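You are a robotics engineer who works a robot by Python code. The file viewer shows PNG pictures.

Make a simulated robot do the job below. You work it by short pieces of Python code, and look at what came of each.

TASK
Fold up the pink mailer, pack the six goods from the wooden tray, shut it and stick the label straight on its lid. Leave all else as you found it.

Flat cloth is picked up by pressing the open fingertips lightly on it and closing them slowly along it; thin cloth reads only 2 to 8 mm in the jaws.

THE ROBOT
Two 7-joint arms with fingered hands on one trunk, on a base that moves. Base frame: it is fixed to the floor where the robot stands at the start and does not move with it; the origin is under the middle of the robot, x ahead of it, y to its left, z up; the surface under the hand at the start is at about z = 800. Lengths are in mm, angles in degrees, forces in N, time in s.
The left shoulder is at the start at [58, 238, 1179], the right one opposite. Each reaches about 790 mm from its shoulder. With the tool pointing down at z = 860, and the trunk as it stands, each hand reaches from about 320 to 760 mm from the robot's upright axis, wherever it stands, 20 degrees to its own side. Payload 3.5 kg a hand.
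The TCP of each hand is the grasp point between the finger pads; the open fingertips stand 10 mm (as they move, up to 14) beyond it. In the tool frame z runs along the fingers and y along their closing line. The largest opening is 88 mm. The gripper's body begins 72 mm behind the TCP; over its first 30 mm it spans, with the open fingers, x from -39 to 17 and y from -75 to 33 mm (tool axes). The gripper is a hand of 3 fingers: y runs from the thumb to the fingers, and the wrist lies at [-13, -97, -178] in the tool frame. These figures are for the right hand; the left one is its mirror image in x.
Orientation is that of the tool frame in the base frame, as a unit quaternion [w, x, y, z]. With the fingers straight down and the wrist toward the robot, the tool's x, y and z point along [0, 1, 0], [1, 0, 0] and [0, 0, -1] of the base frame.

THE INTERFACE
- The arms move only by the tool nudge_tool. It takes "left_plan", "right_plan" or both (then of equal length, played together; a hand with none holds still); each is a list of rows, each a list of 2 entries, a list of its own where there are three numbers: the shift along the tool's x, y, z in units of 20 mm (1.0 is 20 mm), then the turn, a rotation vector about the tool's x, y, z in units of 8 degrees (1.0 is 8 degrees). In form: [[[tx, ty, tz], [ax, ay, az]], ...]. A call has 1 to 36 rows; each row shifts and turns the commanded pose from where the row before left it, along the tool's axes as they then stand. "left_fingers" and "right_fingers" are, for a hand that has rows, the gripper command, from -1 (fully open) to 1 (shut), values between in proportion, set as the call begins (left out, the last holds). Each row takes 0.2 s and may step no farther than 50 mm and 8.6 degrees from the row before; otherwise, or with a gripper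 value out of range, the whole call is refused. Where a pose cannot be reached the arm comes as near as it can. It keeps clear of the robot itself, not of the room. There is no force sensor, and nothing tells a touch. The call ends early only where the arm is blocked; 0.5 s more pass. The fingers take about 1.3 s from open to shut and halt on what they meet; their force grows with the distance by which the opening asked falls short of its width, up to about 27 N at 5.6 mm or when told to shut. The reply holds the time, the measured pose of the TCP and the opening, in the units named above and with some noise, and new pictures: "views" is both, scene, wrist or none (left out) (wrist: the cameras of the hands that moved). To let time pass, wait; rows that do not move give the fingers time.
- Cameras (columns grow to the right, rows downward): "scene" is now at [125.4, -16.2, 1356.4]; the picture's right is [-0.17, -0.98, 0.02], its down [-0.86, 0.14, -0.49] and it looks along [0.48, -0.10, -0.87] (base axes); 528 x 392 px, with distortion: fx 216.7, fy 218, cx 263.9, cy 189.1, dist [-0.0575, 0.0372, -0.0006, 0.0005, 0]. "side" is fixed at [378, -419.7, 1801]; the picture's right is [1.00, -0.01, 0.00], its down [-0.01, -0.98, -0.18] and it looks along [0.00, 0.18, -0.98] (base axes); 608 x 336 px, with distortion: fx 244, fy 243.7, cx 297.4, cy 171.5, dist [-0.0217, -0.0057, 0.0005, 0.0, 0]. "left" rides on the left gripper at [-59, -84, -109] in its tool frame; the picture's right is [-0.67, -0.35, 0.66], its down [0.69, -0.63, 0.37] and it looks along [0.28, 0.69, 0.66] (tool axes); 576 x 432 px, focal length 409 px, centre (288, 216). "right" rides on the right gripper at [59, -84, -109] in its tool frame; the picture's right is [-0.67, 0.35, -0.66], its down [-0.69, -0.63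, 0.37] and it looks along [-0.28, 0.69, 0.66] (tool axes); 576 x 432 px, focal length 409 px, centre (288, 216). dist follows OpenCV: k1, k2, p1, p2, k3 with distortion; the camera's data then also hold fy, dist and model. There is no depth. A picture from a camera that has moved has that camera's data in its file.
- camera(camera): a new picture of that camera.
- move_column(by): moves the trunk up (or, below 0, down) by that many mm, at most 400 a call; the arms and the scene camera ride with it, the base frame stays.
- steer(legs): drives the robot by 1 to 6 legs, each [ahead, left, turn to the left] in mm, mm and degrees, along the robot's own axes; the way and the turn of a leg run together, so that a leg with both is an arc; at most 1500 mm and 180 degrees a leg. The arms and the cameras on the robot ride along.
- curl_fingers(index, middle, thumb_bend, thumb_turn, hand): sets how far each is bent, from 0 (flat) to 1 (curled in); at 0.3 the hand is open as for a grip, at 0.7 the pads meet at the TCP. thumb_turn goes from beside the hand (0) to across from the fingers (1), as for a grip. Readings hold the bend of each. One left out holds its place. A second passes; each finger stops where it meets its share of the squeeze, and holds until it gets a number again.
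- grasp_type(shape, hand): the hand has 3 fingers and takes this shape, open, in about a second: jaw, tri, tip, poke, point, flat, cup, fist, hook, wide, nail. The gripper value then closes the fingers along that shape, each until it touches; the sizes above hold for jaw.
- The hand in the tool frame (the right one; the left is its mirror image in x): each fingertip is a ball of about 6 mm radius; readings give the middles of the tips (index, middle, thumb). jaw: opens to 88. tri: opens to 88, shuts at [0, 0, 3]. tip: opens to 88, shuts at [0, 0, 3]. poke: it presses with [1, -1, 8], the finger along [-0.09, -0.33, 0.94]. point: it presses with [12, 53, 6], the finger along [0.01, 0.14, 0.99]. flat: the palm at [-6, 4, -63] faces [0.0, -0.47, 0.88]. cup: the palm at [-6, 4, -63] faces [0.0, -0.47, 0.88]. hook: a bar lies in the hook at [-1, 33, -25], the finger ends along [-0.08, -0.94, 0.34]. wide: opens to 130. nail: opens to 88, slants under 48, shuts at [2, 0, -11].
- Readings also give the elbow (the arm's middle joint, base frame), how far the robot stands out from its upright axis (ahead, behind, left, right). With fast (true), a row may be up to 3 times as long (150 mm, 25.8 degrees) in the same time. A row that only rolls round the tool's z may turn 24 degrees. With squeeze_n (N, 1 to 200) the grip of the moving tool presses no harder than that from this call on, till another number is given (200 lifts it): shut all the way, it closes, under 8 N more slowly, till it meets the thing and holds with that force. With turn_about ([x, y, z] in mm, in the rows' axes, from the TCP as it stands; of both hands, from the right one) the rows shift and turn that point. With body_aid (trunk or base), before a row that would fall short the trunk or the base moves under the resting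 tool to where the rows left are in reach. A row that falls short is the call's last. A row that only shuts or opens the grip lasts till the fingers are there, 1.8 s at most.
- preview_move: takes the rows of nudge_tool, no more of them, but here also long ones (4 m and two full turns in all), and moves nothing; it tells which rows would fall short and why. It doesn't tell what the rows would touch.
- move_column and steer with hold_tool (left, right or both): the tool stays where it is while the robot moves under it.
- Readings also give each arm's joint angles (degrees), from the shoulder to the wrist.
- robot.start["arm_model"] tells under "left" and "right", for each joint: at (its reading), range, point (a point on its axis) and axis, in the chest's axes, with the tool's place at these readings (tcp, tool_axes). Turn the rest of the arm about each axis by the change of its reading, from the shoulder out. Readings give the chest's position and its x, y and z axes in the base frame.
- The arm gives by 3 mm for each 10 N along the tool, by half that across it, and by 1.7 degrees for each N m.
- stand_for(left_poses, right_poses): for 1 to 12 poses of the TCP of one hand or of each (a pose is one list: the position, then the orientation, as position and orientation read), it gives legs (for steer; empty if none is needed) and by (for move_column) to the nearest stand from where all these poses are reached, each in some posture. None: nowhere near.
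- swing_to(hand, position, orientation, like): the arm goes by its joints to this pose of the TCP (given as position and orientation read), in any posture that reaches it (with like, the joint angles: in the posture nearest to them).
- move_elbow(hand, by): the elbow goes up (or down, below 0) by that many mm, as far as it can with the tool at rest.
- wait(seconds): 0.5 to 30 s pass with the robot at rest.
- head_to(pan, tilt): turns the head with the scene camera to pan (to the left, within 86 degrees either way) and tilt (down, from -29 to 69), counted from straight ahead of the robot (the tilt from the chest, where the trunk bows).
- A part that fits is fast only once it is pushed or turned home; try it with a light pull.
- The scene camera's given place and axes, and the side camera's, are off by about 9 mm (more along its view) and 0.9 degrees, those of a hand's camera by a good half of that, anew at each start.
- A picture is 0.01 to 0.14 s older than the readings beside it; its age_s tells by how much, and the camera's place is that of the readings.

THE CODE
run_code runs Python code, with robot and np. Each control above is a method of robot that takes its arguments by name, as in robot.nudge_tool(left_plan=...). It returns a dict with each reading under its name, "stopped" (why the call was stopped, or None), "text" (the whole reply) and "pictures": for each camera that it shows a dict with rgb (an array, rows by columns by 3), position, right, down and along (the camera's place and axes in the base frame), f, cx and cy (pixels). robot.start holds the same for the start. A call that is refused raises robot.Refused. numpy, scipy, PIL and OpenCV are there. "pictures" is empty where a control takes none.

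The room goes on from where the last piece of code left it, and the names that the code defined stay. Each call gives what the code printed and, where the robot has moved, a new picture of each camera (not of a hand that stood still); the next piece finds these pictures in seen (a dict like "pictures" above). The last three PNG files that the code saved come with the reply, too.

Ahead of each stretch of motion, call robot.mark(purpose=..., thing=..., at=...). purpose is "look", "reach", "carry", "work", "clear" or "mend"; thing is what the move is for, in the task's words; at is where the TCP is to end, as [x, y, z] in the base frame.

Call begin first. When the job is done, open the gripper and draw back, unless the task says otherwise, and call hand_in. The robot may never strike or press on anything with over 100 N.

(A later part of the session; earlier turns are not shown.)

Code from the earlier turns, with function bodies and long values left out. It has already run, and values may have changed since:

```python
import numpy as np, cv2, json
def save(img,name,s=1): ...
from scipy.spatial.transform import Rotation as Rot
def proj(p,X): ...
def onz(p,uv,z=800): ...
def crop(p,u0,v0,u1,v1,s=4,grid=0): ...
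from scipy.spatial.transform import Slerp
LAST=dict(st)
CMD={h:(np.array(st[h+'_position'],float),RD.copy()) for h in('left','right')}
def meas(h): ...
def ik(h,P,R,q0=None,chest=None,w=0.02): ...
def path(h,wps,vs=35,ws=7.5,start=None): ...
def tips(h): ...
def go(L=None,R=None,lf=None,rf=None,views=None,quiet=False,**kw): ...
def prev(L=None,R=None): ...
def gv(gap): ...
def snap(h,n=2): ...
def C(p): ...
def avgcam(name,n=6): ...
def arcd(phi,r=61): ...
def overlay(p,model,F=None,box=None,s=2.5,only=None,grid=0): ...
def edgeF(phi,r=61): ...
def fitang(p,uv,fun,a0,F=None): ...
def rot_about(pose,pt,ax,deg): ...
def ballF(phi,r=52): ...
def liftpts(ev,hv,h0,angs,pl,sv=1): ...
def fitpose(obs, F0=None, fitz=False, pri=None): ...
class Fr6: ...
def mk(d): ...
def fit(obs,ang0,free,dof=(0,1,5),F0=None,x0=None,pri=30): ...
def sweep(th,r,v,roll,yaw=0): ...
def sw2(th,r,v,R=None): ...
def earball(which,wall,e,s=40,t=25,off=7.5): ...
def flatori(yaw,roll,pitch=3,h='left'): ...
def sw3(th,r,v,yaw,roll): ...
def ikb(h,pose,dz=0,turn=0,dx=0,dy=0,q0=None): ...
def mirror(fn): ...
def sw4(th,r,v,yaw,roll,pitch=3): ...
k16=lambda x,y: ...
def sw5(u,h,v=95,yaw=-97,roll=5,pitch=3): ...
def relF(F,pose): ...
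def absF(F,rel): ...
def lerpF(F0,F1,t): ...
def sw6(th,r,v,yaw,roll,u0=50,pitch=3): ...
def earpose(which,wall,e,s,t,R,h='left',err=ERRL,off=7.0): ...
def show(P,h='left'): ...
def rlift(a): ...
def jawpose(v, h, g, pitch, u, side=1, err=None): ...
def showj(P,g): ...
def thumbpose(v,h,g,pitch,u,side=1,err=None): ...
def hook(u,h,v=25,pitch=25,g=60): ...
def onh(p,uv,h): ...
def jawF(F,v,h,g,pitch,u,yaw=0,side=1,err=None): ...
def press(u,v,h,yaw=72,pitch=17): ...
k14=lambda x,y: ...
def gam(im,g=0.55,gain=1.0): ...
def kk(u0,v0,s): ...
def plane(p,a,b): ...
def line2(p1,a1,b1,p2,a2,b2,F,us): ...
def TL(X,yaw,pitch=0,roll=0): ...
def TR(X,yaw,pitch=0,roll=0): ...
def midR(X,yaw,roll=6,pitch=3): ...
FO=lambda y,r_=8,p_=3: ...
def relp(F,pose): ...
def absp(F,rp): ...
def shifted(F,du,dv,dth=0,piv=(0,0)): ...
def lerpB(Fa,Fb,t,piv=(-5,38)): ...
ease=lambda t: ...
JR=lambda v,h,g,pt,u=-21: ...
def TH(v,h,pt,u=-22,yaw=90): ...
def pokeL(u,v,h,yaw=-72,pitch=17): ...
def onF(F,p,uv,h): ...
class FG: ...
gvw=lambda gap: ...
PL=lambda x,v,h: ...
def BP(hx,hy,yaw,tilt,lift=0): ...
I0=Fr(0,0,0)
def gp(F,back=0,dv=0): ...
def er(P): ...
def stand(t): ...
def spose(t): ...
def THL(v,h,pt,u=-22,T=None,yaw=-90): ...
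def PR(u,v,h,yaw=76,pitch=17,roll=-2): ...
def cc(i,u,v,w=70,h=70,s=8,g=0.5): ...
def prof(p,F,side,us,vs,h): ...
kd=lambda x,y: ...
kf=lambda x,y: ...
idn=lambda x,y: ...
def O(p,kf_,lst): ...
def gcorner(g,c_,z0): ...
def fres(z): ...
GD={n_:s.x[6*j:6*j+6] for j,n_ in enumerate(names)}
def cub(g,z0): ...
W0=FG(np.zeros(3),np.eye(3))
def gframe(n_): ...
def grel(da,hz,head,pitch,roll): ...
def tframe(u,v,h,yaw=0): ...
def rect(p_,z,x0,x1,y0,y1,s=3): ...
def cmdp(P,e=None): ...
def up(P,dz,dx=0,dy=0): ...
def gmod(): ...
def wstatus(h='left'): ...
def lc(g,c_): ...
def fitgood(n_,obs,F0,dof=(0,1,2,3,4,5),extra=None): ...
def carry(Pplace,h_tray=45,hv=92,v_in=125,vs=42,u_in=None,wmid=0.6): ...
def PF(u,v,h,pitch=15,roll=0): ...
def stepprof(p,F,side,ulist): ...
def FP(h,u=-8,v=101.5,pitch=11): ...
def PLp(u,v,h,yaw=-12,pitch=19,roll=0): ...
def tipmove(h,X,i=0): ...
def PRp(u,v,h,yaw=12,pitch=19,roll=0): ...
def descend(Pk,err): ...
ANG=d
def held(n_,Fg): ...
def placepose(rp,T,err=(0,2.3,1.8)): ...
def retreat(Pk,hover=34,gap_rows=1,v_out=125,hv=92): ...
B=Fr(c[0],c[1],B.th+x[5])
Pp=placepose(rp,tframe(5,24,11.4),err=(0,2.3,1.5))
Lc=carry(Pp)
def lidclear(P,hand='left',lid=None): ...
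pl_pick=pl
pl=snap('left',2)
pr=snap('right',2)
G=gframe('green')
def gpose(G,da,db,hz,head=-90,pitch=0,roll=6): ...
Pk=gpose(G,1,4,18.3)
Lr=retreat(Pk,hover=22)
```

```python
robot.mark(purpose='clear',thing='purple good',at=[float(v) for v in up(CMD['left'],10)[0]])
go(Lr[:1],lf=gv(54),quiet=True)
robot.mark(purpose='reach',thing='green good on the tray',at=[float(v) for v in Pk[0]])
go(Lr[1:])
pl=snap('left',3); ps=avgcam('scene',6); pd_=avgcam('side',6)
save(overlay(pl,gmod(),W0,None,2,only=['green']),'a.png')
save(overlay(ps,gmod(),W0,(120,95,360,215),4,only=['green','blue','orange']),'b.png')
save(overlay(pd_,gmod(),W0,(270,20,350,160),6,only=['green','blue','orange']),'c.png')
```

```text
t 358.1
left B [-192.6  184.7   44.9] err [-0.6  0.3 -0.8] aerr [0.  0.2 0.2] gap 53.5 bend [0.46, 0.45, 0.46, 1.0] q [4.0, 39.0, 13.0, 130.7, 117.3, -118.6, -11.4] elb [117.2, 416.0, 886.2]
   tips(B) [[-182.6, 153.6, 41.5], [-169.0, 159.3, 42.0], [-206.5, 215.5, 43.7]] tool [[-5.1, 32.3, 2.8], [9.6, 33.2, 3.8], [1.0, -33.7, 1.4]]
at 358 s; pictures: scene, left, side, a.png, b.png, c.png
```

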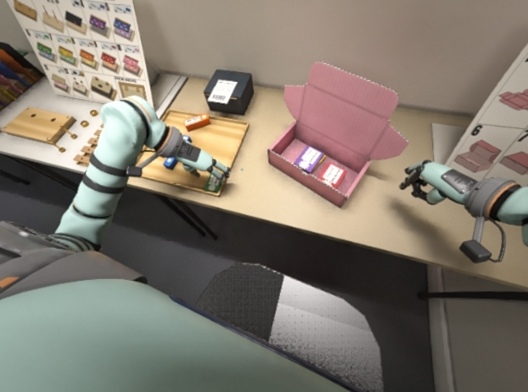

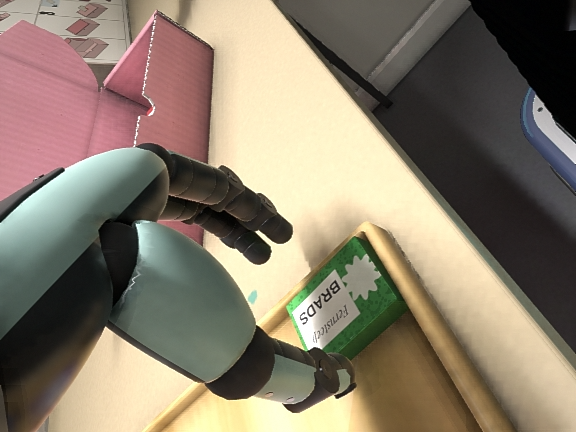

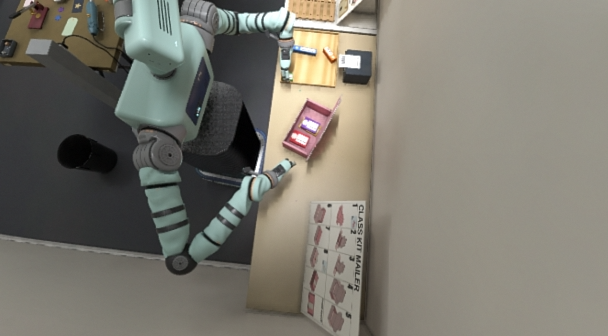

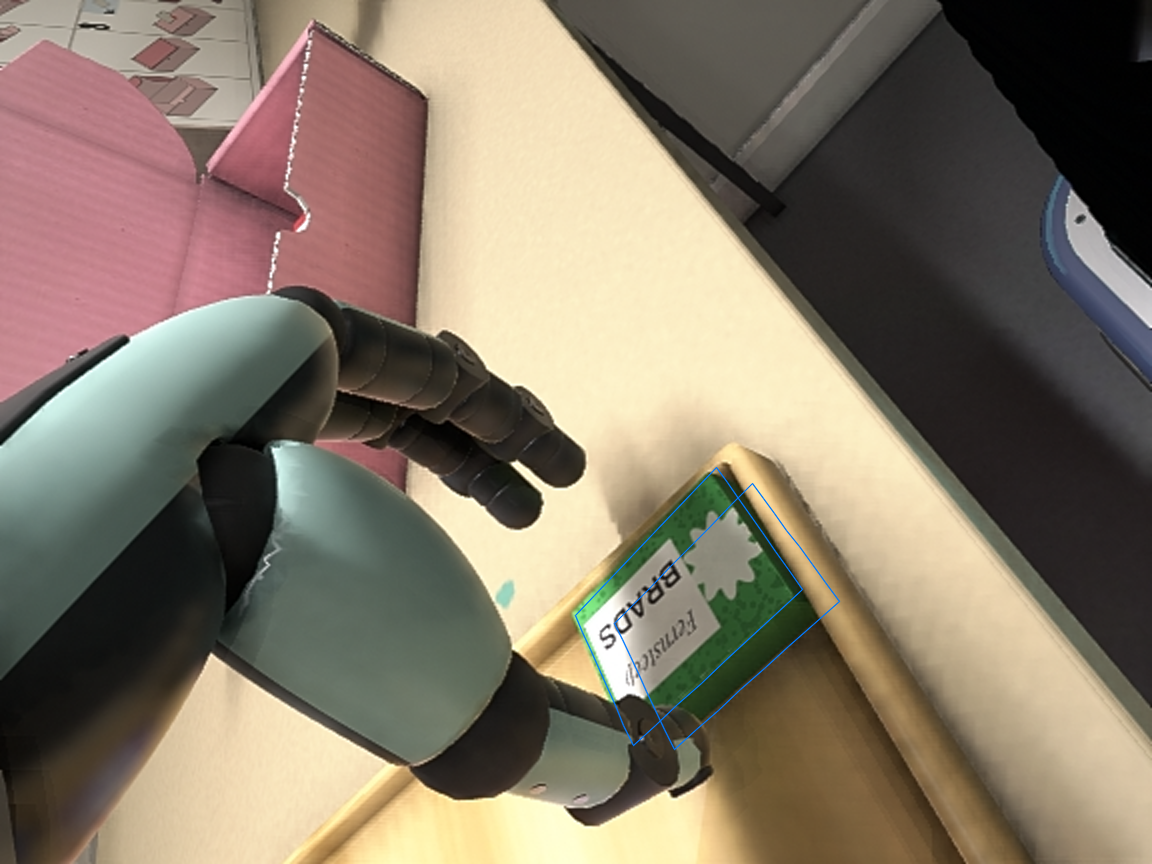

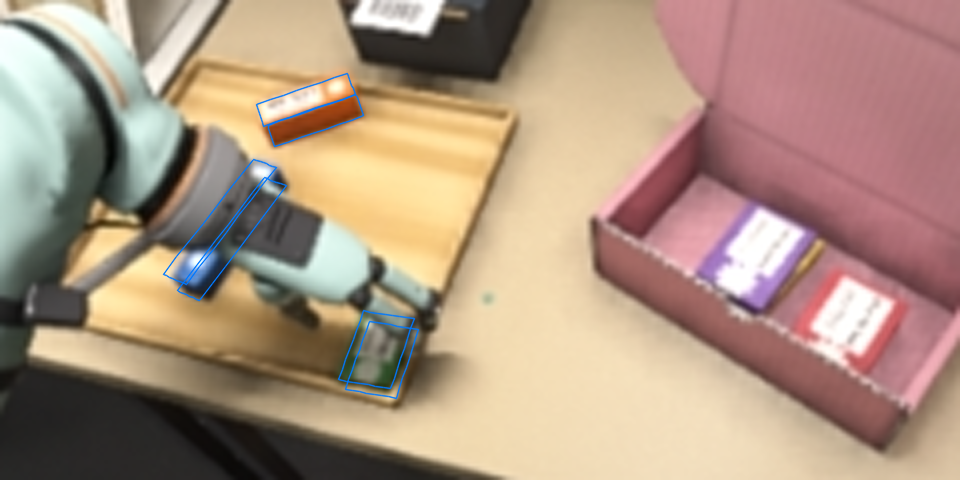

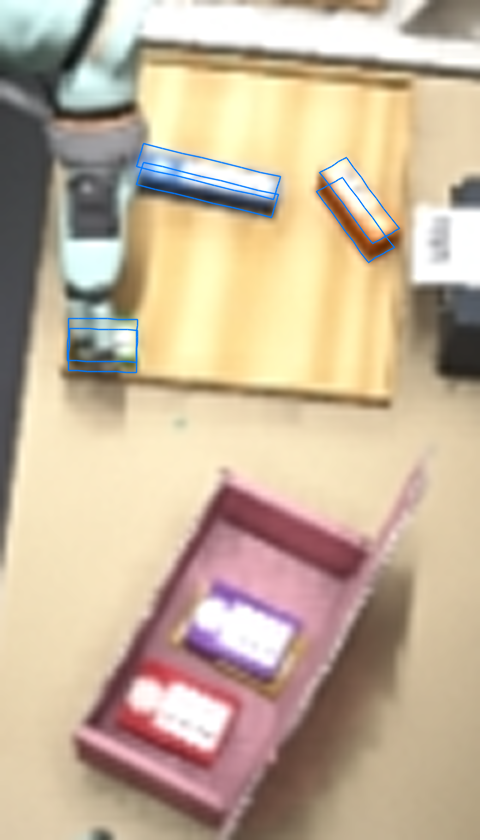

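```python
save(gam(crop(pl,230,200,480,432,4,grid=20),0.7),'a.png')
k2=kk(0,0,2)
for nm,z,pts in [('near rim inner',815,[(735,470),(820,612),(960,850)]),('near rim outer',814,[(778,464),(1028,858)]),('right rim outer',815,[(730,443),(512,645),(290,860)]),('right rim inner',814.5,[(716,466),(570,620),(330,860)]),('green top',817.8,[(717,470),(577,615),(800,590)])]:
    print(nm,[np.array(onz(C(pl),k2(*uv),z)).reshape(-1).round(1) for uv in pts])
print(meas('left')[0], tips('left') if False else '')
```

```text
near rim inner [array([320. , 185.4, 815. ]), array([324. , 222.3, 815. ]), array([329.1, 265.5, 815. ])]
near rim outer [array([312.1, 191.8, 814. ]), array([321.6, 271.1, 814. ])]
right rim outer [array([317.1, 179.3, 815. ]), array([397.2, 170.2, 815. ]), array([515.9, 159.4, 815. ])]
right rim inner [array([323.1, 180.3, 814.5]), array([377.3, 178.6, 814.5]), array([494.9, 171.5, 814.5])]
green top [array([322.3, 183.9, 817.8]), array([372.4, 181.9, 817.8]), array([323.6, 217.8, 817.8])]
[347.5 202.1 844.9]
at 358 s; pictures: a.png
```

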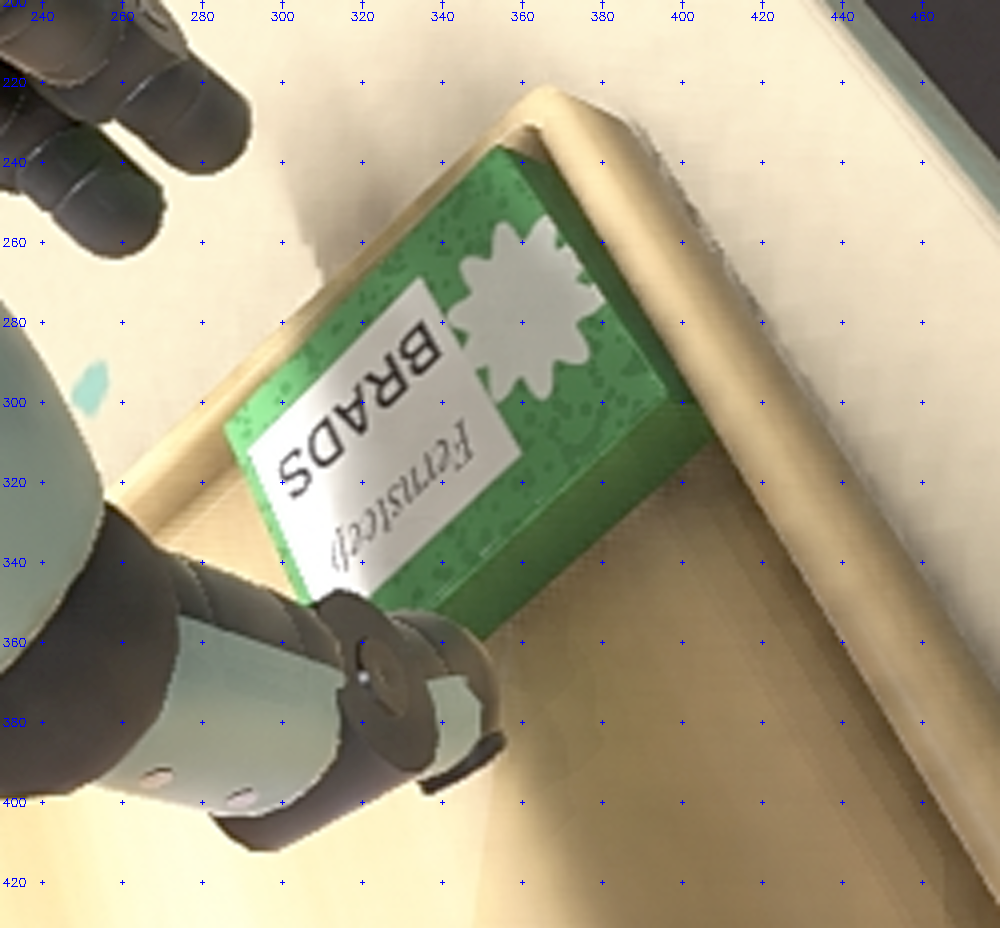

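```python
GD['green'][:3]=[347.8,200.3,-2.2]; G=gframe('green')
R_=CMD['left'][1]
def tcp_for_f(fxyz,gap): return np.array(fxyz)-R_@np.array([2.2,(gap+12)/2,3.2])
P1=(tcp_for_f((351,175.8,823.0),46),R_)
print(P1[0],CMD['left'][0])
go(path('left',[up(P1,5)+(18,),P1+(6,)]),lf=gv(46))
p,Rm=meas('left'); print((np.array(LAST['left_fingertips'])@Rm.T+p).round(1))
pl=snap('left',3); save(gam(crop(pl,180,160,430,400,4,grid=20),0.7),'a.png')
```

```text
[349.41423821 204.86627013 825.95250745] [347.90966523 201.54067914 845.67130628]
t 359.0
left B [-195.4  189.9   28.2] err [-3.2  1.8  2.2] aerr [-0.   0.3  0.2] gap 45.7 bend [0.49, 0.49, 0.5, 1.0] q [2.6, 36.7, 12.8, 128.8, 114.9, -118.5, -15.2] elb [108.7, 409.4, 879.2]
   tips(B) [[-186.1, 162.1, 25.2], [-173.9, 167.8, 26.6], [-208.5, 216.1, 26.2]] tool [[-4.2, 29.1, 2.6], [9.3, 29.3, 2.5], [-0.3, -29.3, 2.0]]
[[342.7 179.  825.2]
 [356.1 178.4 826.6]
 [348.1 237.3 826.2]]
at 359 s; pictures: scene, left, side, a.png
```

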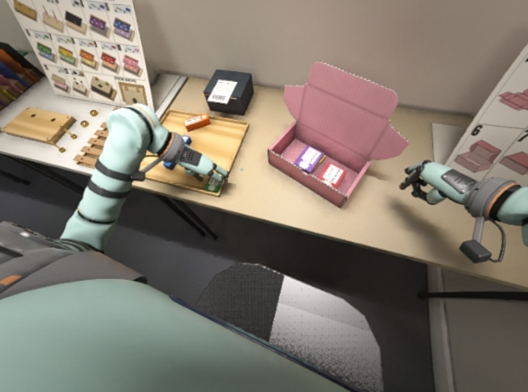

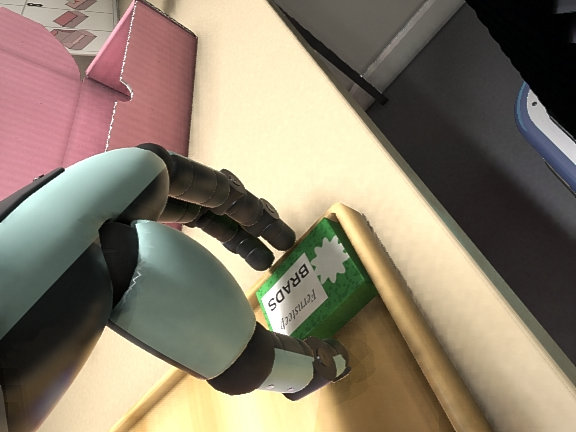

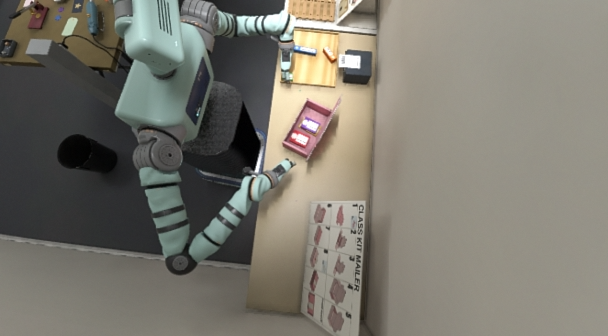

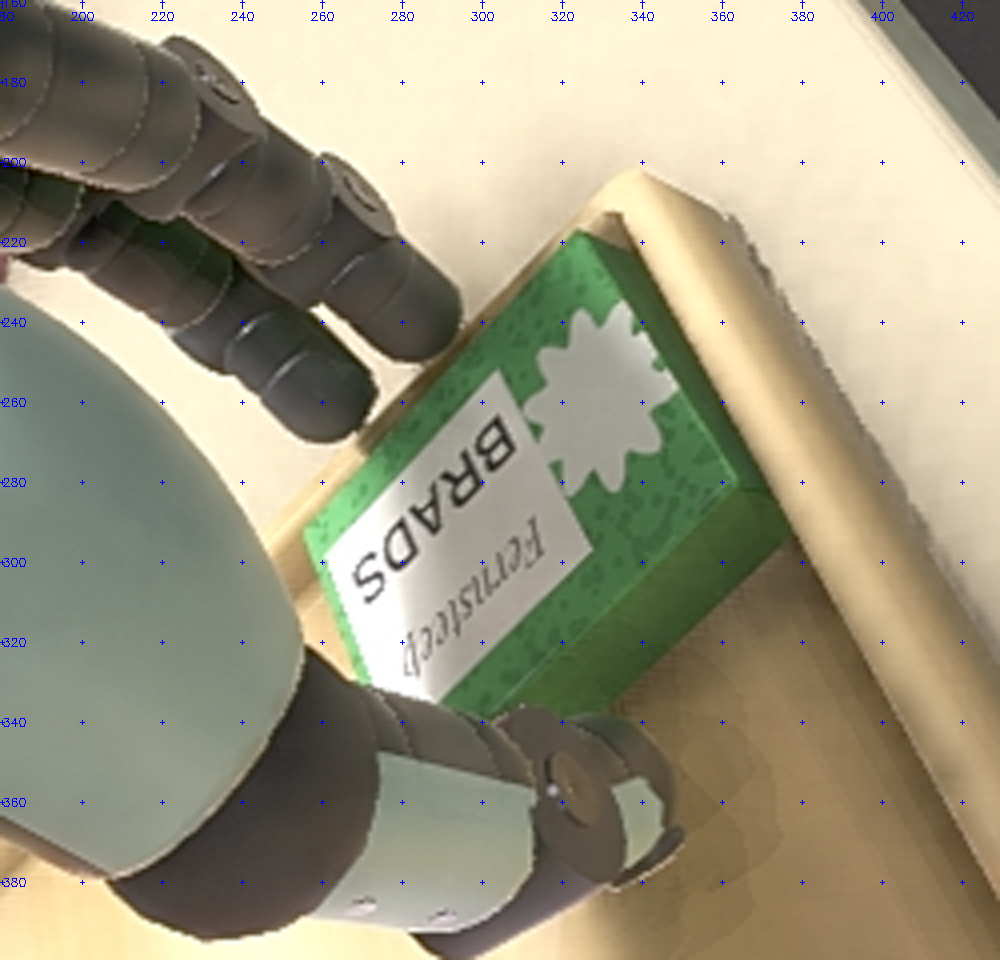

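```python
R_=gpose(G,0,0,10,roll=2)[1]
def tcp_for_f(fxyz,gap): return np.array(fxyz)-R_@np.array([2.2,(gap+12)/2,3.0])
W_=[(352.5,174.5,819.2),(352.5,177.5,818.8),(352.5,181,818.6),(352.8,184.5,817.2),(353,187,813),(353,188,810.6)]
go(path('left',[(tcp_for_f(w,46),R_,6) for w in W_]))
p,Rm=meas('left'); print((np.array(LAST['left_fingertips'])@Rm.T+p).round(1))
pl=snap('left',3); save(gam(crop(pl,180,160,430,400,4,grid=20),0.7),'a.png')
```

```text
t 360.7
left B [-196.7  194.9   23.4] err [-0.9 -5.1  9.9] aerr [-1.2 -0.9  0.3] gap 49.3 bend [0.47, 0.46, 0.49, 1.0] q [3.0, 38.8, 12.9, 124.3, 118.9, -117.9, -16.5] elb [112.2, 415.4, 887.6]
   tips(B) [[-187.7, 164.4, 21.2], [-174.5, 170.6, 21.8], [-210.3, 221.6, 21.1]] tool [[-5.4, 31.3, 2.8], [9.2, 31.5, 2.8], [-0.6, -30.0, 1.5]]
[[342.3 181.8 821.2]
 [356.9 181.2 821.8]
 [349.  243.  821.1]]
at 361 s; pictures: scene, left, side, a.png
```

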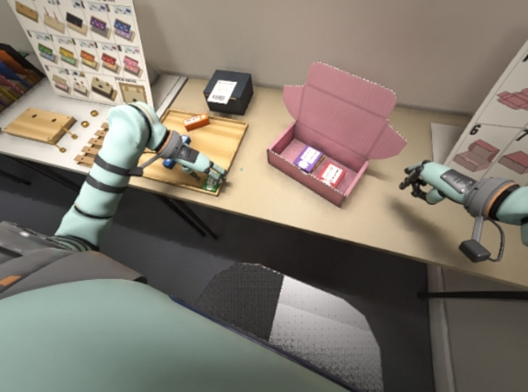

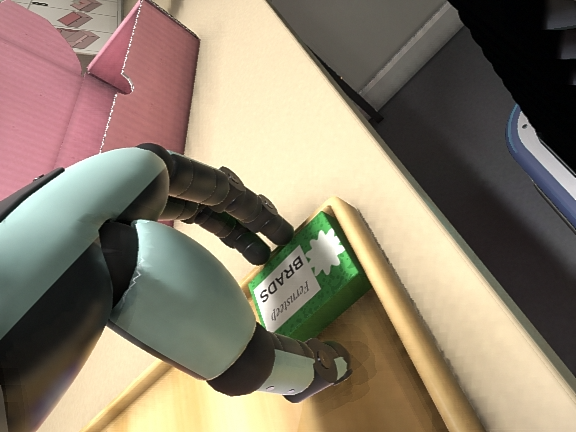

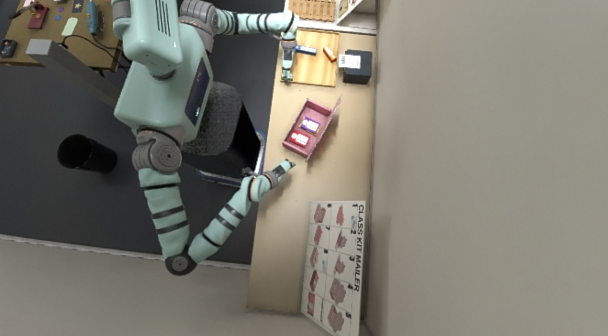

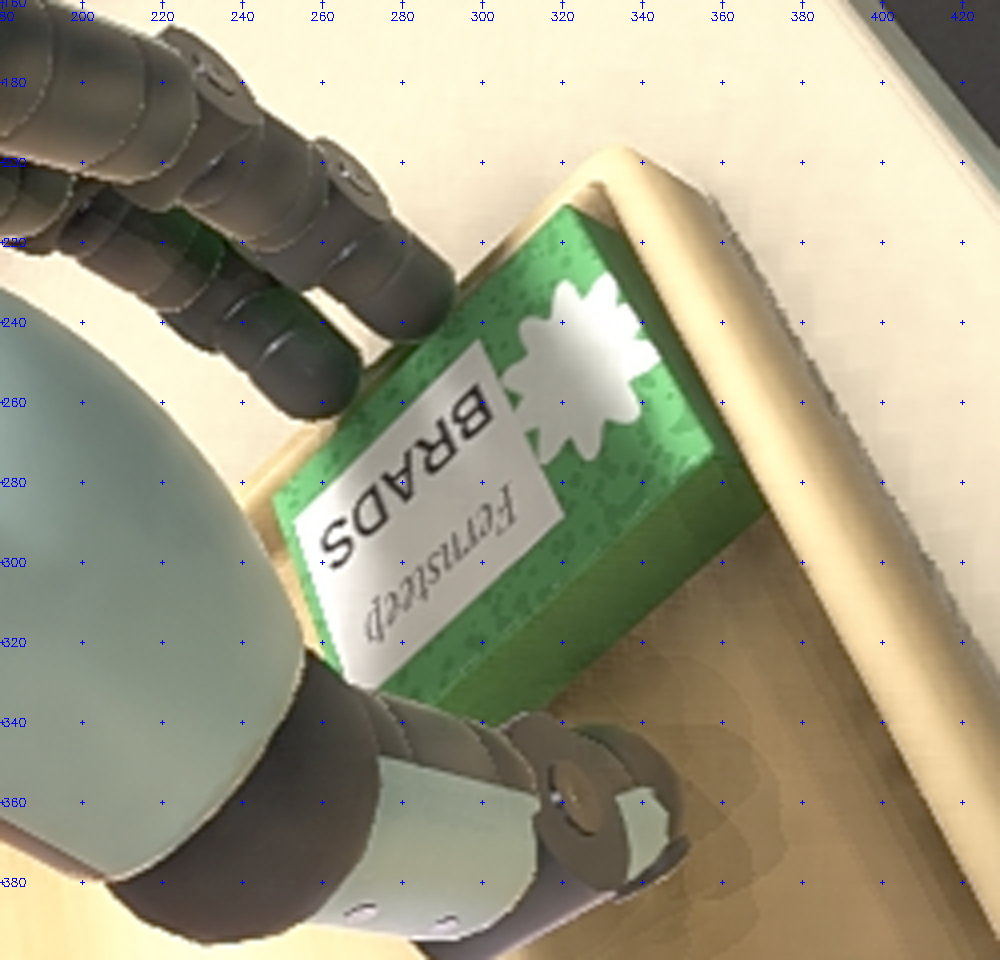

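```python
k4=kk(180,160,4)
for nm,z,pts in [('rim corner in/out',815.5,[(604,181),(622,147)]),('right rim outer',815.3,[(560,188),(480,268),(250,490)]),('green top',817.8,[(568,205),(273,492),(714,450)])]:
    print(nm,[np.array(onz(C(pl),k4(*uv),z)).reshape(-1).round(1) for uv in pts])
T_=np.array(LAST['left_fingertips'])@Rm.T+p
print([((proj(C(pl),t)[0]-[179.5,159.5])*4).round() for t in T_])
print(CMD['left'][0])
```

```text
rim corner in/out [array([319.5, 186.8, 815.5]), array([315.8, 185.3, 815.5])]
right rim outer [array([324. , 182.4, 815.3]), array([337. , 181.5, 815.3]), array([377.5, 177.8, 815.3])]
green top [array([323.6, 187.6, 817.8]), array([372.6, 183.6, 817.8]), array([325.5, 222.3, 817.8])]
[array([414., 287.]), array([326., 373.]), array([616., 803.])]
[351.81158592 217.06704545 813.52139359]
at 361 s; pictures: none, as the robot has not moved
```

```python
robot.mark(purpose='mend',thing='green good in the tray corner',at=[352,222,824])
W_=[(351,183,815.5),(351,180.5,820.9),(351.3,184,821),(351.6,188.5,820.9),(352,193,820.8)]
go(path('left',[(tcp_for_f(w,46),R_,8) for w in W_]))
p,Rm=meas('left'); print((np.array(LAST['left_fingertips'])@Rm.T+p).round(1))
pl=snap('left',3); save(gam(crop(pl,180,160,430,400,4,grid=20),0.7),'a.png')
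```

```text
t 362.0
left B [-201.2  204.4   25.7] err [-2.2  0.5  2. ] aerr [-0.1  0.   0.4] gap 45.5 bend [0.49, 0.49, 0.5, 1.0] q [2.7, 40.4, 13.5, 125.0, 120.1, -119.0, -15.0] elb [113.0, 422.8, 892.1]
   tips(B) [[-192.9, 176.9, 21.8], [-180.5, 183.0, 22.1], [-214.8, 231.1, 24.1]] tool [[-4.8, 28.3, 3.8], [9.1, 28.3, 4.0], [-0.6, -30.0, 1.5]]
[[343.5 195.4 821.8]
 [357.4 194.9 822.1]
 [349.5 253.5 824.1]]
at 362 s; pictures: scene, left, side, a.png
```

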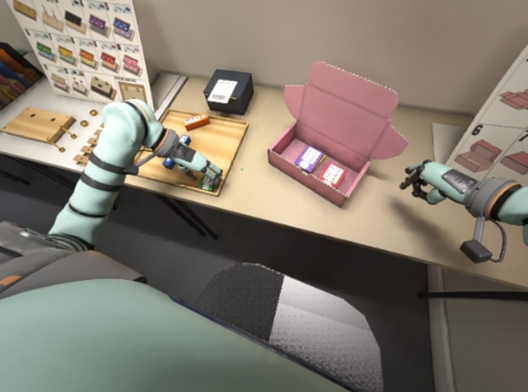

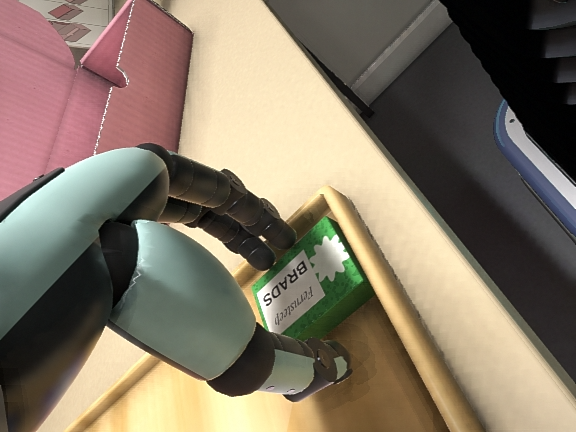

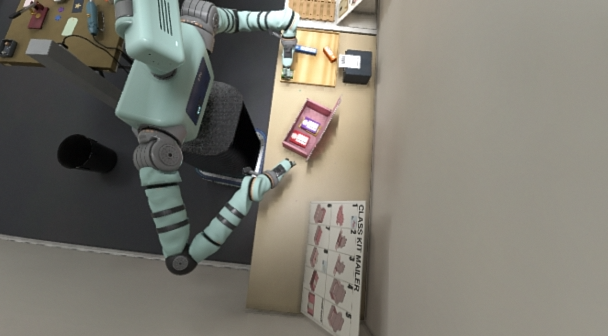

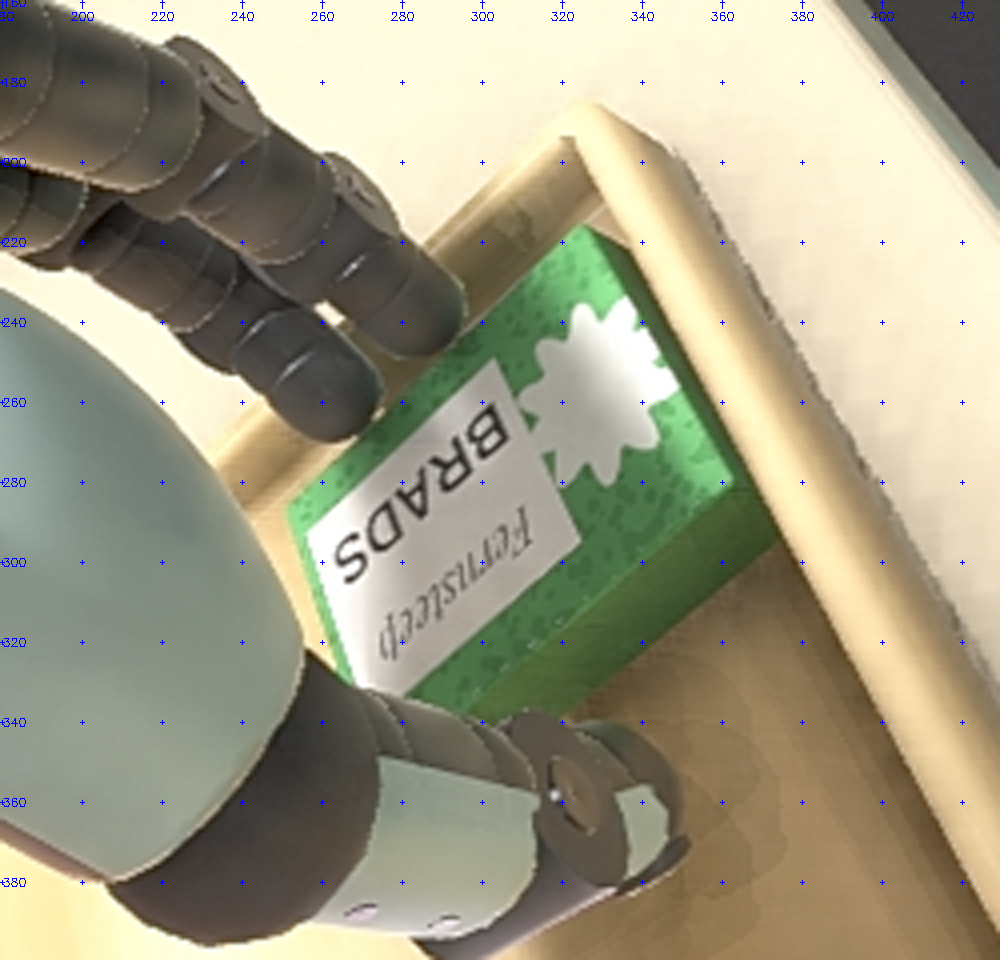

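```python
for nm,z,pts in [('rim corner in/out',815.5,[(570,140),(592,104)]),('right rim outer',815.3,[(540,145),(425,245),(220,450)]),('rim foot',804.2,[(600,203),(250,515)]),('green top',817.8,[(585,225),(287,512),(733,483)])]:
    print(nm,[np.array(onz(C(pl),k4(*uv),z)).reshape(-1).round(1) for uv in pts])
T_=np.array(LAST['left_fingertips'])@Rm.T+p
print([((proj(C(pl),t)[0]-[179.5,159.5])*4).round() for t in T_])
```

```text
rim corner in/out [array([320. , 188.6, 815.5]), array([315.5, 187.4, 815.5])]
right rim outer [array([323.1, 185.4, 815.3]), array([341.5, 182.3, 815.3]), array([379.8, 179.4, 815.3])]
rim foot [array([324.8, 187.8, 804.2]), array([387.6, 179.9, 804.2])]
green top [array([323.5, 201. , 817.8]), array([372.3, 197.5, 817.8]), array([326.3, 235.8, 817.8])]
[array([417., 313.]), array([335., 397.]), array([605., 804.])]
at 362 s; pictures: none, as the robot has not moved
```

```python
robot.mark(purpose='reach',thing='green good on the tray',at=[351,224,815])
W_=[(352,189.8,819.8),(352,190,816.6),(352,193,813.2),(352,194.6,811.0)]
go(path('left',[(tcp_for_f(w,46),R_,8) for w in W_]))
p,Rm=meas('left'); T_=np.array(LAST['left_fingertips'])@Rm.T+p; print(T_.round(1))
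if T_[:2,2].max()<816:
    go([CMD['left']],lf=gv(23),squeeze_n=10)
    p,Rm=meas('left'); T_=np.array(LAST['left_fingertips'])@Rm.T+p; print(T_.round(1))
pl=snap('left',3); save(gam(crop(pl,180,160,430,400,4,grid=20),0.7),'a.png')
```

```text
t 363.3
left B [-201.3  207.6   16.9] err [-1.6  2.3  3. ] aerr [-0.1  0.   0.4] gap 45.5 bend [0.49, 0.49, 0.5, 1.0] q [2.1, 39.2, 13.4, 123.9, 118.7, -118.9, -17.1] elb [106.7, 417.8, 887.9]
   tips(B) [[-193.1, 180.1, 13.0], [-180.6, 186.2, 13.3], [-214.9, 234.3, 15.3]] tool [[-4.8, 28.3, 3.8], [9.1, 28.3, 4.0], [-0.6, -30.0, 1.5]]
[[344.9 198.3 813. ]
 [358.8 197.8 813.3]
 [350.9 256.4 815.3]]
t 364.4
left B [-201.3  207.6   17.1] err [-1.6  2.3  3.2] aerr [0.  0.1 0.4] gap 31.2 bend [0.56, 0.55, 0.56, 1.0] q [2.1, 39.2, 13.4, 123.9, 118.7, -118.9, -17.1] elb [106.7, 417.8, 887.9]
   tips(B) [[-196.4, 185.7, 13.4], [-182.4, 190.2, 14.1], [-210.9, 227.9, 15.3]] tool [[-5.3, 21.8, 3.5], [9.2, 23.9, 3.3], [0.2, -22.5, 1.8]]
[[344.6 204.8 813.4]
 [359.  202.2 814.1]
 [351.5 248.9 815.3]]
at 364 s; pictures: scene, left, side, a.png
```

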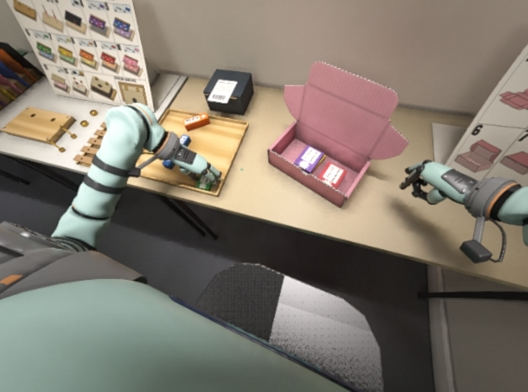

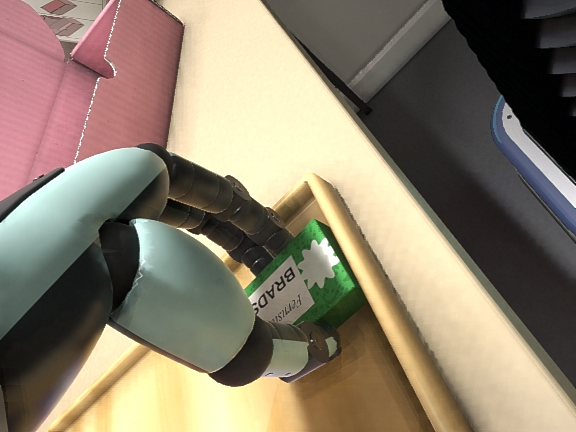

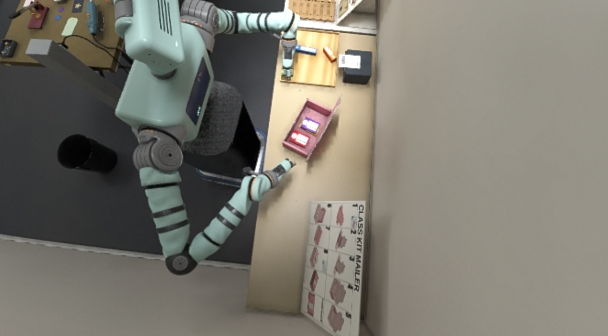

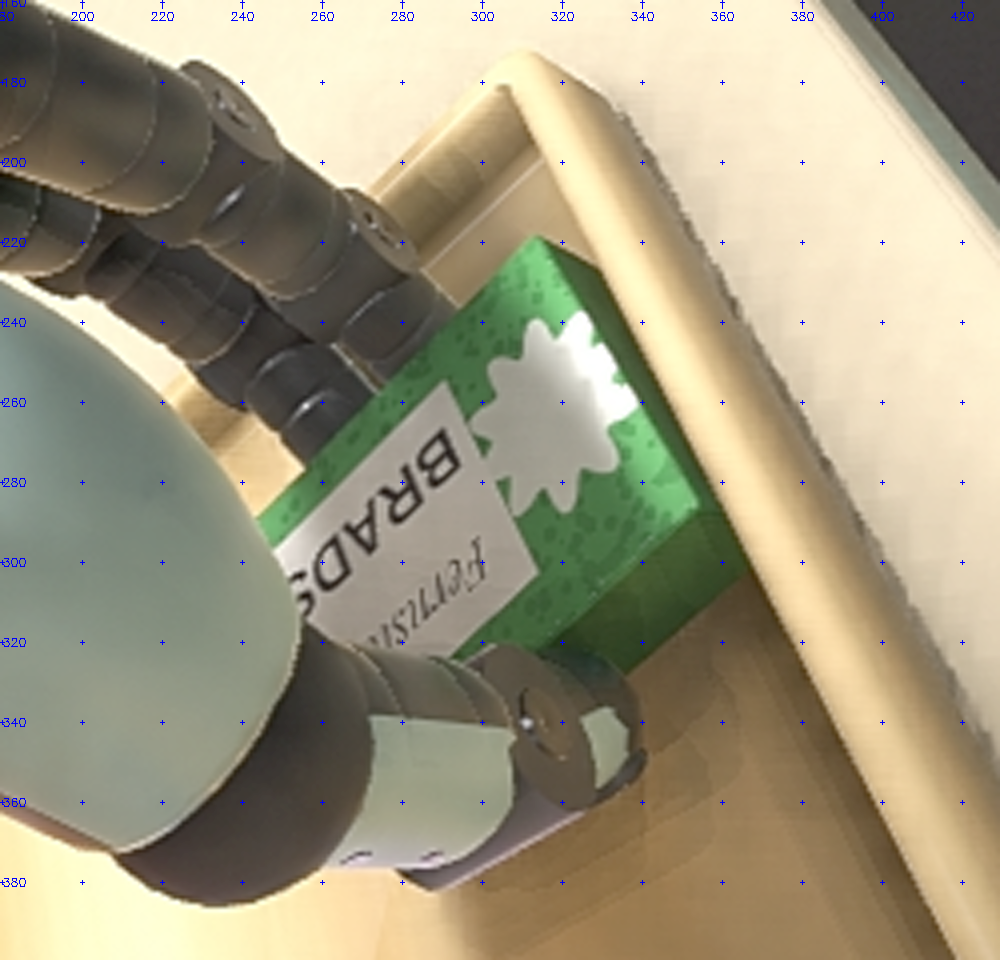

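```python
a_,b_,c_=[np.array(onz(C(pl),k4(*uv),817.8)).reshape(-1) for uv in [(538,236),(697,505),(258,518)]]
print(a_.round(1),b_.round(1),c_.round(1))
e=(c_-a_)/np.linalg.norm(c_-a_); yaw=np.degrees(np.arctan2(e[1],e[0])); cen=(a_+b_)/2+e*25.4
print(yaw,cen)
GD['green'][:3]=[cen[0],cen[1],yaw]
rp=held('green',gframe('green'))
Pp=placepose(rp,tframe(-13,-46,18.4),err=(-0.5,0.8,2.2))
print(B.inv(Pp[0]).round(1))
Lc=carry(Pp); print(len(Lc)); prev(Lc)
for P in Lc[1::2]: print(B.inv(P[0]).round(0),lidclear(P))
```

```text
[323.9 210.1 817.8] [325.6 244.3 817.8] [367.5 207.9 817.8]
-2.94695777060341 [350.09302468 225.92402159 817.8       ]
[-12.1 -46.6  29.1]
18
every row is in reach
left fingertips at the last pose, as now bent (base frame): [[385.0, -102.0, 828.0], [397.0, -109.0, 828.0], [409.0, -65.0, 829.0]]
[-200.  205.   42.] {'wrist': 321, 'bodyA': 215, 'bodyB': 269, 'bodyC': 223, 'bodyD': 272, 'fing': 216, 'cam': 359}
[-139.  190.   63.] {'wrist': 256, 'bodyA': 163, 'bodyB': 204, 'bodyC': 171, 'bodyD': 223, 'fing': 166, 'cam': 298}
[-77. 175.  84.] {'wrist': 189, 'bodyA': 112, 'bodyB': 140, 'bodyC': 120, 'bodyD': 173, 'fing': 116, 'cam': 236}
[-16. 125.  92.] {'wrist': 118, 'bodyA': 59, 'bodyB': 71, 'bodyC': 67, 'bodyD': 121, 'fing': 65, 'cam': 167}
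[-15.  50.  90.] {'wrist': 115, 'bodyA': 57, 'bodyB': 68, 'bodyC': 65, 'bodyD': 119, 'fing': 64, 'cam': 164}
[-13. -25.  88.] {'wrist': 112, 'bodyA': 55, 'bodyB': 65, 'bodyC': 64, 'bodyD': 118, 'fing': 62, 'cam': 161}
[-12. -45.  61.] {'wrist': 104, 'bodyA': 48, 'bodyB': 58, 'bodyC': 56, 'bodyD': 110, 'fing': 55, 'cam': 154}
[-12. -47.  39.] {'wrist': 99, 'bodyA': 43, 'bodyB': 52, 'bodyC': 51, 'bodyD': 105, 'fing': 49, 'cam': 148}
[-12. -47.  29.] {'wrist': 96, 'bodyA': 40, 'bodyB': 50, 'bodyC': 48, 'bodyD': 102, 'fing': 47, 'cam': 146}
at 364 s; pictures: scene, side
```

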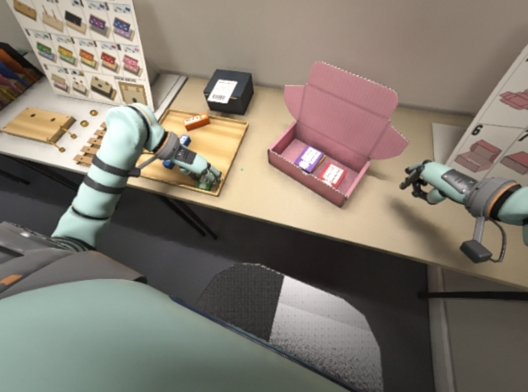

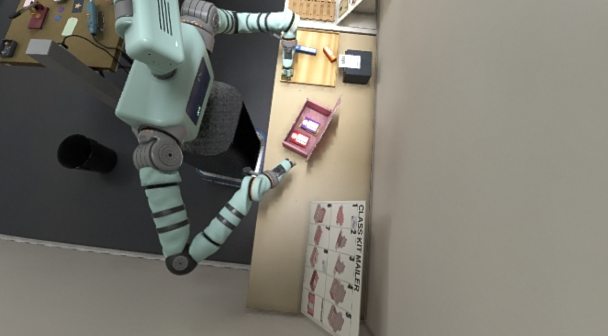

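```python
Lc[0]=up(Lc[0],0,2,0); Lc[1]=up(Lc[1],0,2,0)
robot.mark(purpose='carry',thing='green good into the mailer',at=[float(v) for v in Pp[0]])
go(Lc)
pl=snap('left',2); pr=snap('right',2); ps=avgcam('scene',8); pd_=avgcam('side',8)
save(pl['rgb'],'a.png',1.5)
save(overlay(ps,gmod(),W0,(120,95,270,205),6,only=['blue','orange'],grid=10),'b.png')
save(overlay(pd_,gmod(),W0,(275,25,345,90),12,only=['blue','orange'],grid=10),'c.png')
```

```text
t 368.3
left B [-13.1 -46.8  32.7] err [-1.  -0.1  3.6] aerr [-0.4  0.   0.6] gap 32.4 bend [0.56, 0.55, 0.55, 1.0] q [46.3, 14.0, -24.9, 94.8, 102.3, -117.2, -12.9] elb [284.1, 207.2, 897.1]
   tips(B) [[-17.8, -68.7, 29.2], [-4.1, -68.6, 30.4], [-13.4, -24.3, 30.8]] tool [[-5.3, 21.8, 3.5], [8.4, 22.0, 2.7], [0.2, -22.5, 1.8]]
at 368 s; pictures: scene, left, side, a.png, b.png, c.png
```

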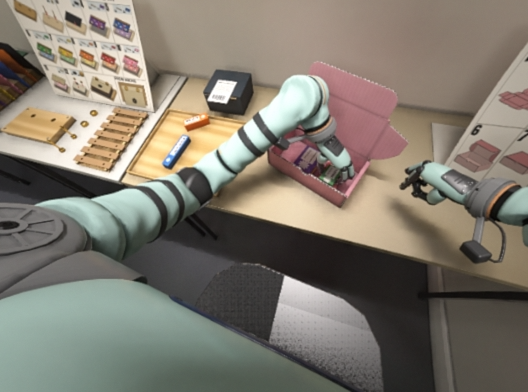

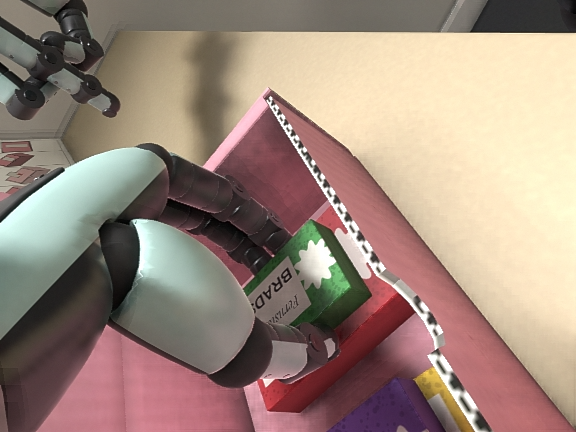

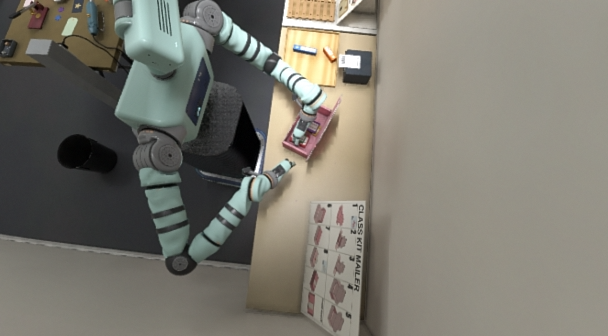

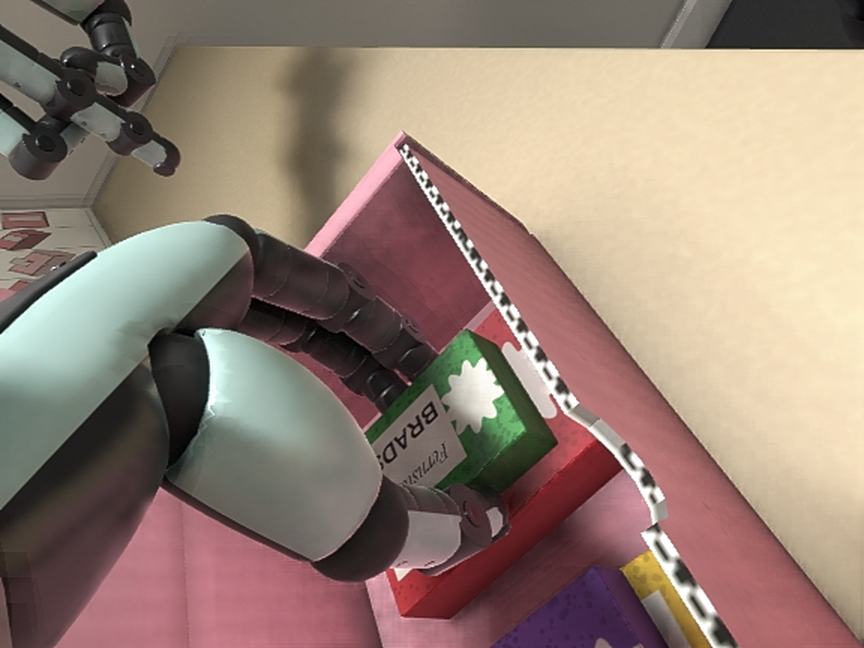

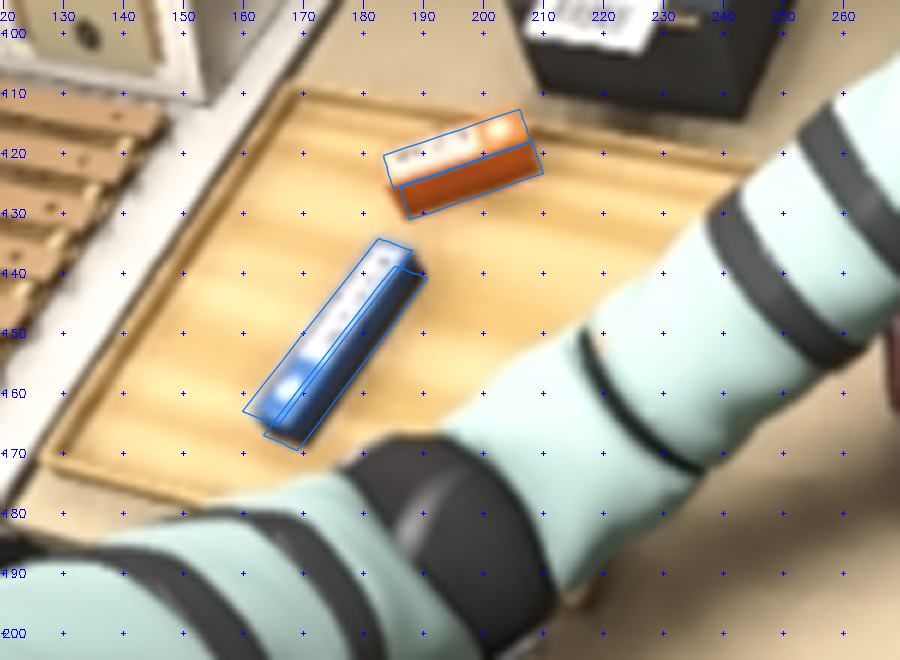

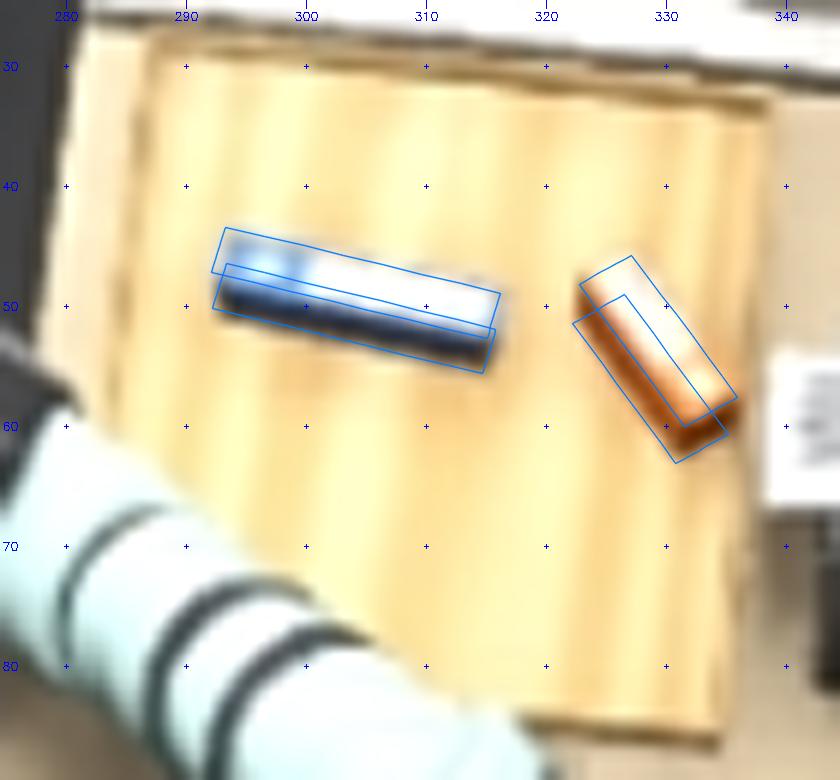

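```python
GD['blue'][:3]=[430.2,334.0,-13.6]; G=gframe('blue')
Pk=gpose(G,0,0,12.2,-90,14,0)
Lr=retreat(Pk,hover=36); prev(Lr); print(len(Lr))
for P in Lr[::2]: print(B.inv(P[0]).round(0),lidclear(P)['bodyA'],lidclear(P)['wrist'])
Pp_=absp(tframe(23,27,22.5,90),relp(G,Pk)); print(B.inv(Pp_[0]),lidclear(Pp_))
```

```text
every row is in reach
left fingertips at the last pose, as now bent (base frame): [[417.0, 315.0, 857.0], [431.0, 312.0, 857.0], [432.0, 356.0, 847.0]]
18
[-12. -47.  29.] 40 96
[-14. -44.  55.] 48 107
[-18. -22.  86.] 58 122
[-16.  52.  89.] 56 123
[-14. 125.  92.] 55 125
[-59. 196.  86.] 96 169
[-103.  268.   81.] 138 214
[-140.  312.   72.] 171 248
[-167.  330.   60.] 195 273
[22.75938218 26.         37.73184813] {'wrist': 196, 'bodyA': 31, 'bodyB': 140, 'bodyC': 45, 'bodyD': 45, 'fing': 8, 'cam': 152}
at 368 s; pictures: scene, side
```

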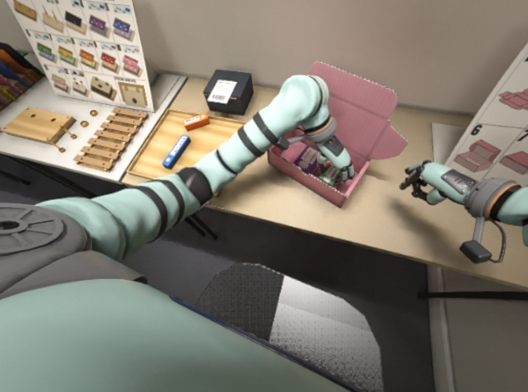

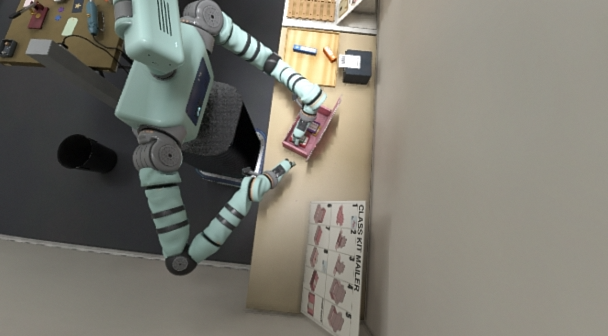

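```python
q=np.array(LAST['left_joint angles'])
for P in Lr[::3]+[Pk]: q,e1,e2=ik('left',P[0],P[1],q)
print(q.round(0),e1,e2)
for t in np.linspace(0,1,6):
    R2=Slerp([0,1],Rot.from_matrix([Pk[1],Pp_[1]]))(t).as_matrix(); q,e1,e2=ik('left',Pk[0]*(1-t)+Pp_[0]*t+[0,0,60*np.sin(np.pi*t)],R2,q); print(q.round(0),round(e1,1),round(e2,1))
print('wrist at pick',Pk[0]+Pk[1]@np.array([13,-97,-178]),'cam',Pk[0]+Pk[1]@np.array([-59,-84,-109]))
print('cam at place',B.inv(Pp_[0]+Pp_[1]@np.array([-59,-84,-109])),'body',B.inv(Pp_[0]+Pp_[1]@np.array([0,-75,-72])))
```

```text
[  17.   51.   14.   79.  151. -137.  -39.] 0.0009501186425336712 0.0003049890980460759
[  17.   51.   14.   79.  151. -137.  -39.] 0.0 0.0
[  15.   43.   19.   99.  135. -121.  -23.] 0.0 0.0
[  17.   34.   17.  115.  114. -111.   -5.] 0.0 0.0
[  21.   23.    9.  125.   88. -108.   12.] 0.0 0.0
[  22.    9.   -4.  126.   56. -103.   24.] 0.0 0.0
[ 23.  -0. -18. 117.  24. -94.  37.] 0.0 0.0
wrist at pick [474.17709055 464.74653676 968.67033259] cam [397.3047167  453.19203734 904.86491212]
cam at place [-85.11494545 -33.         123.17264306] body [-67.43117378  26.          89.44899825]
at 368 s; pictures: none, as the robot has not moved
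```

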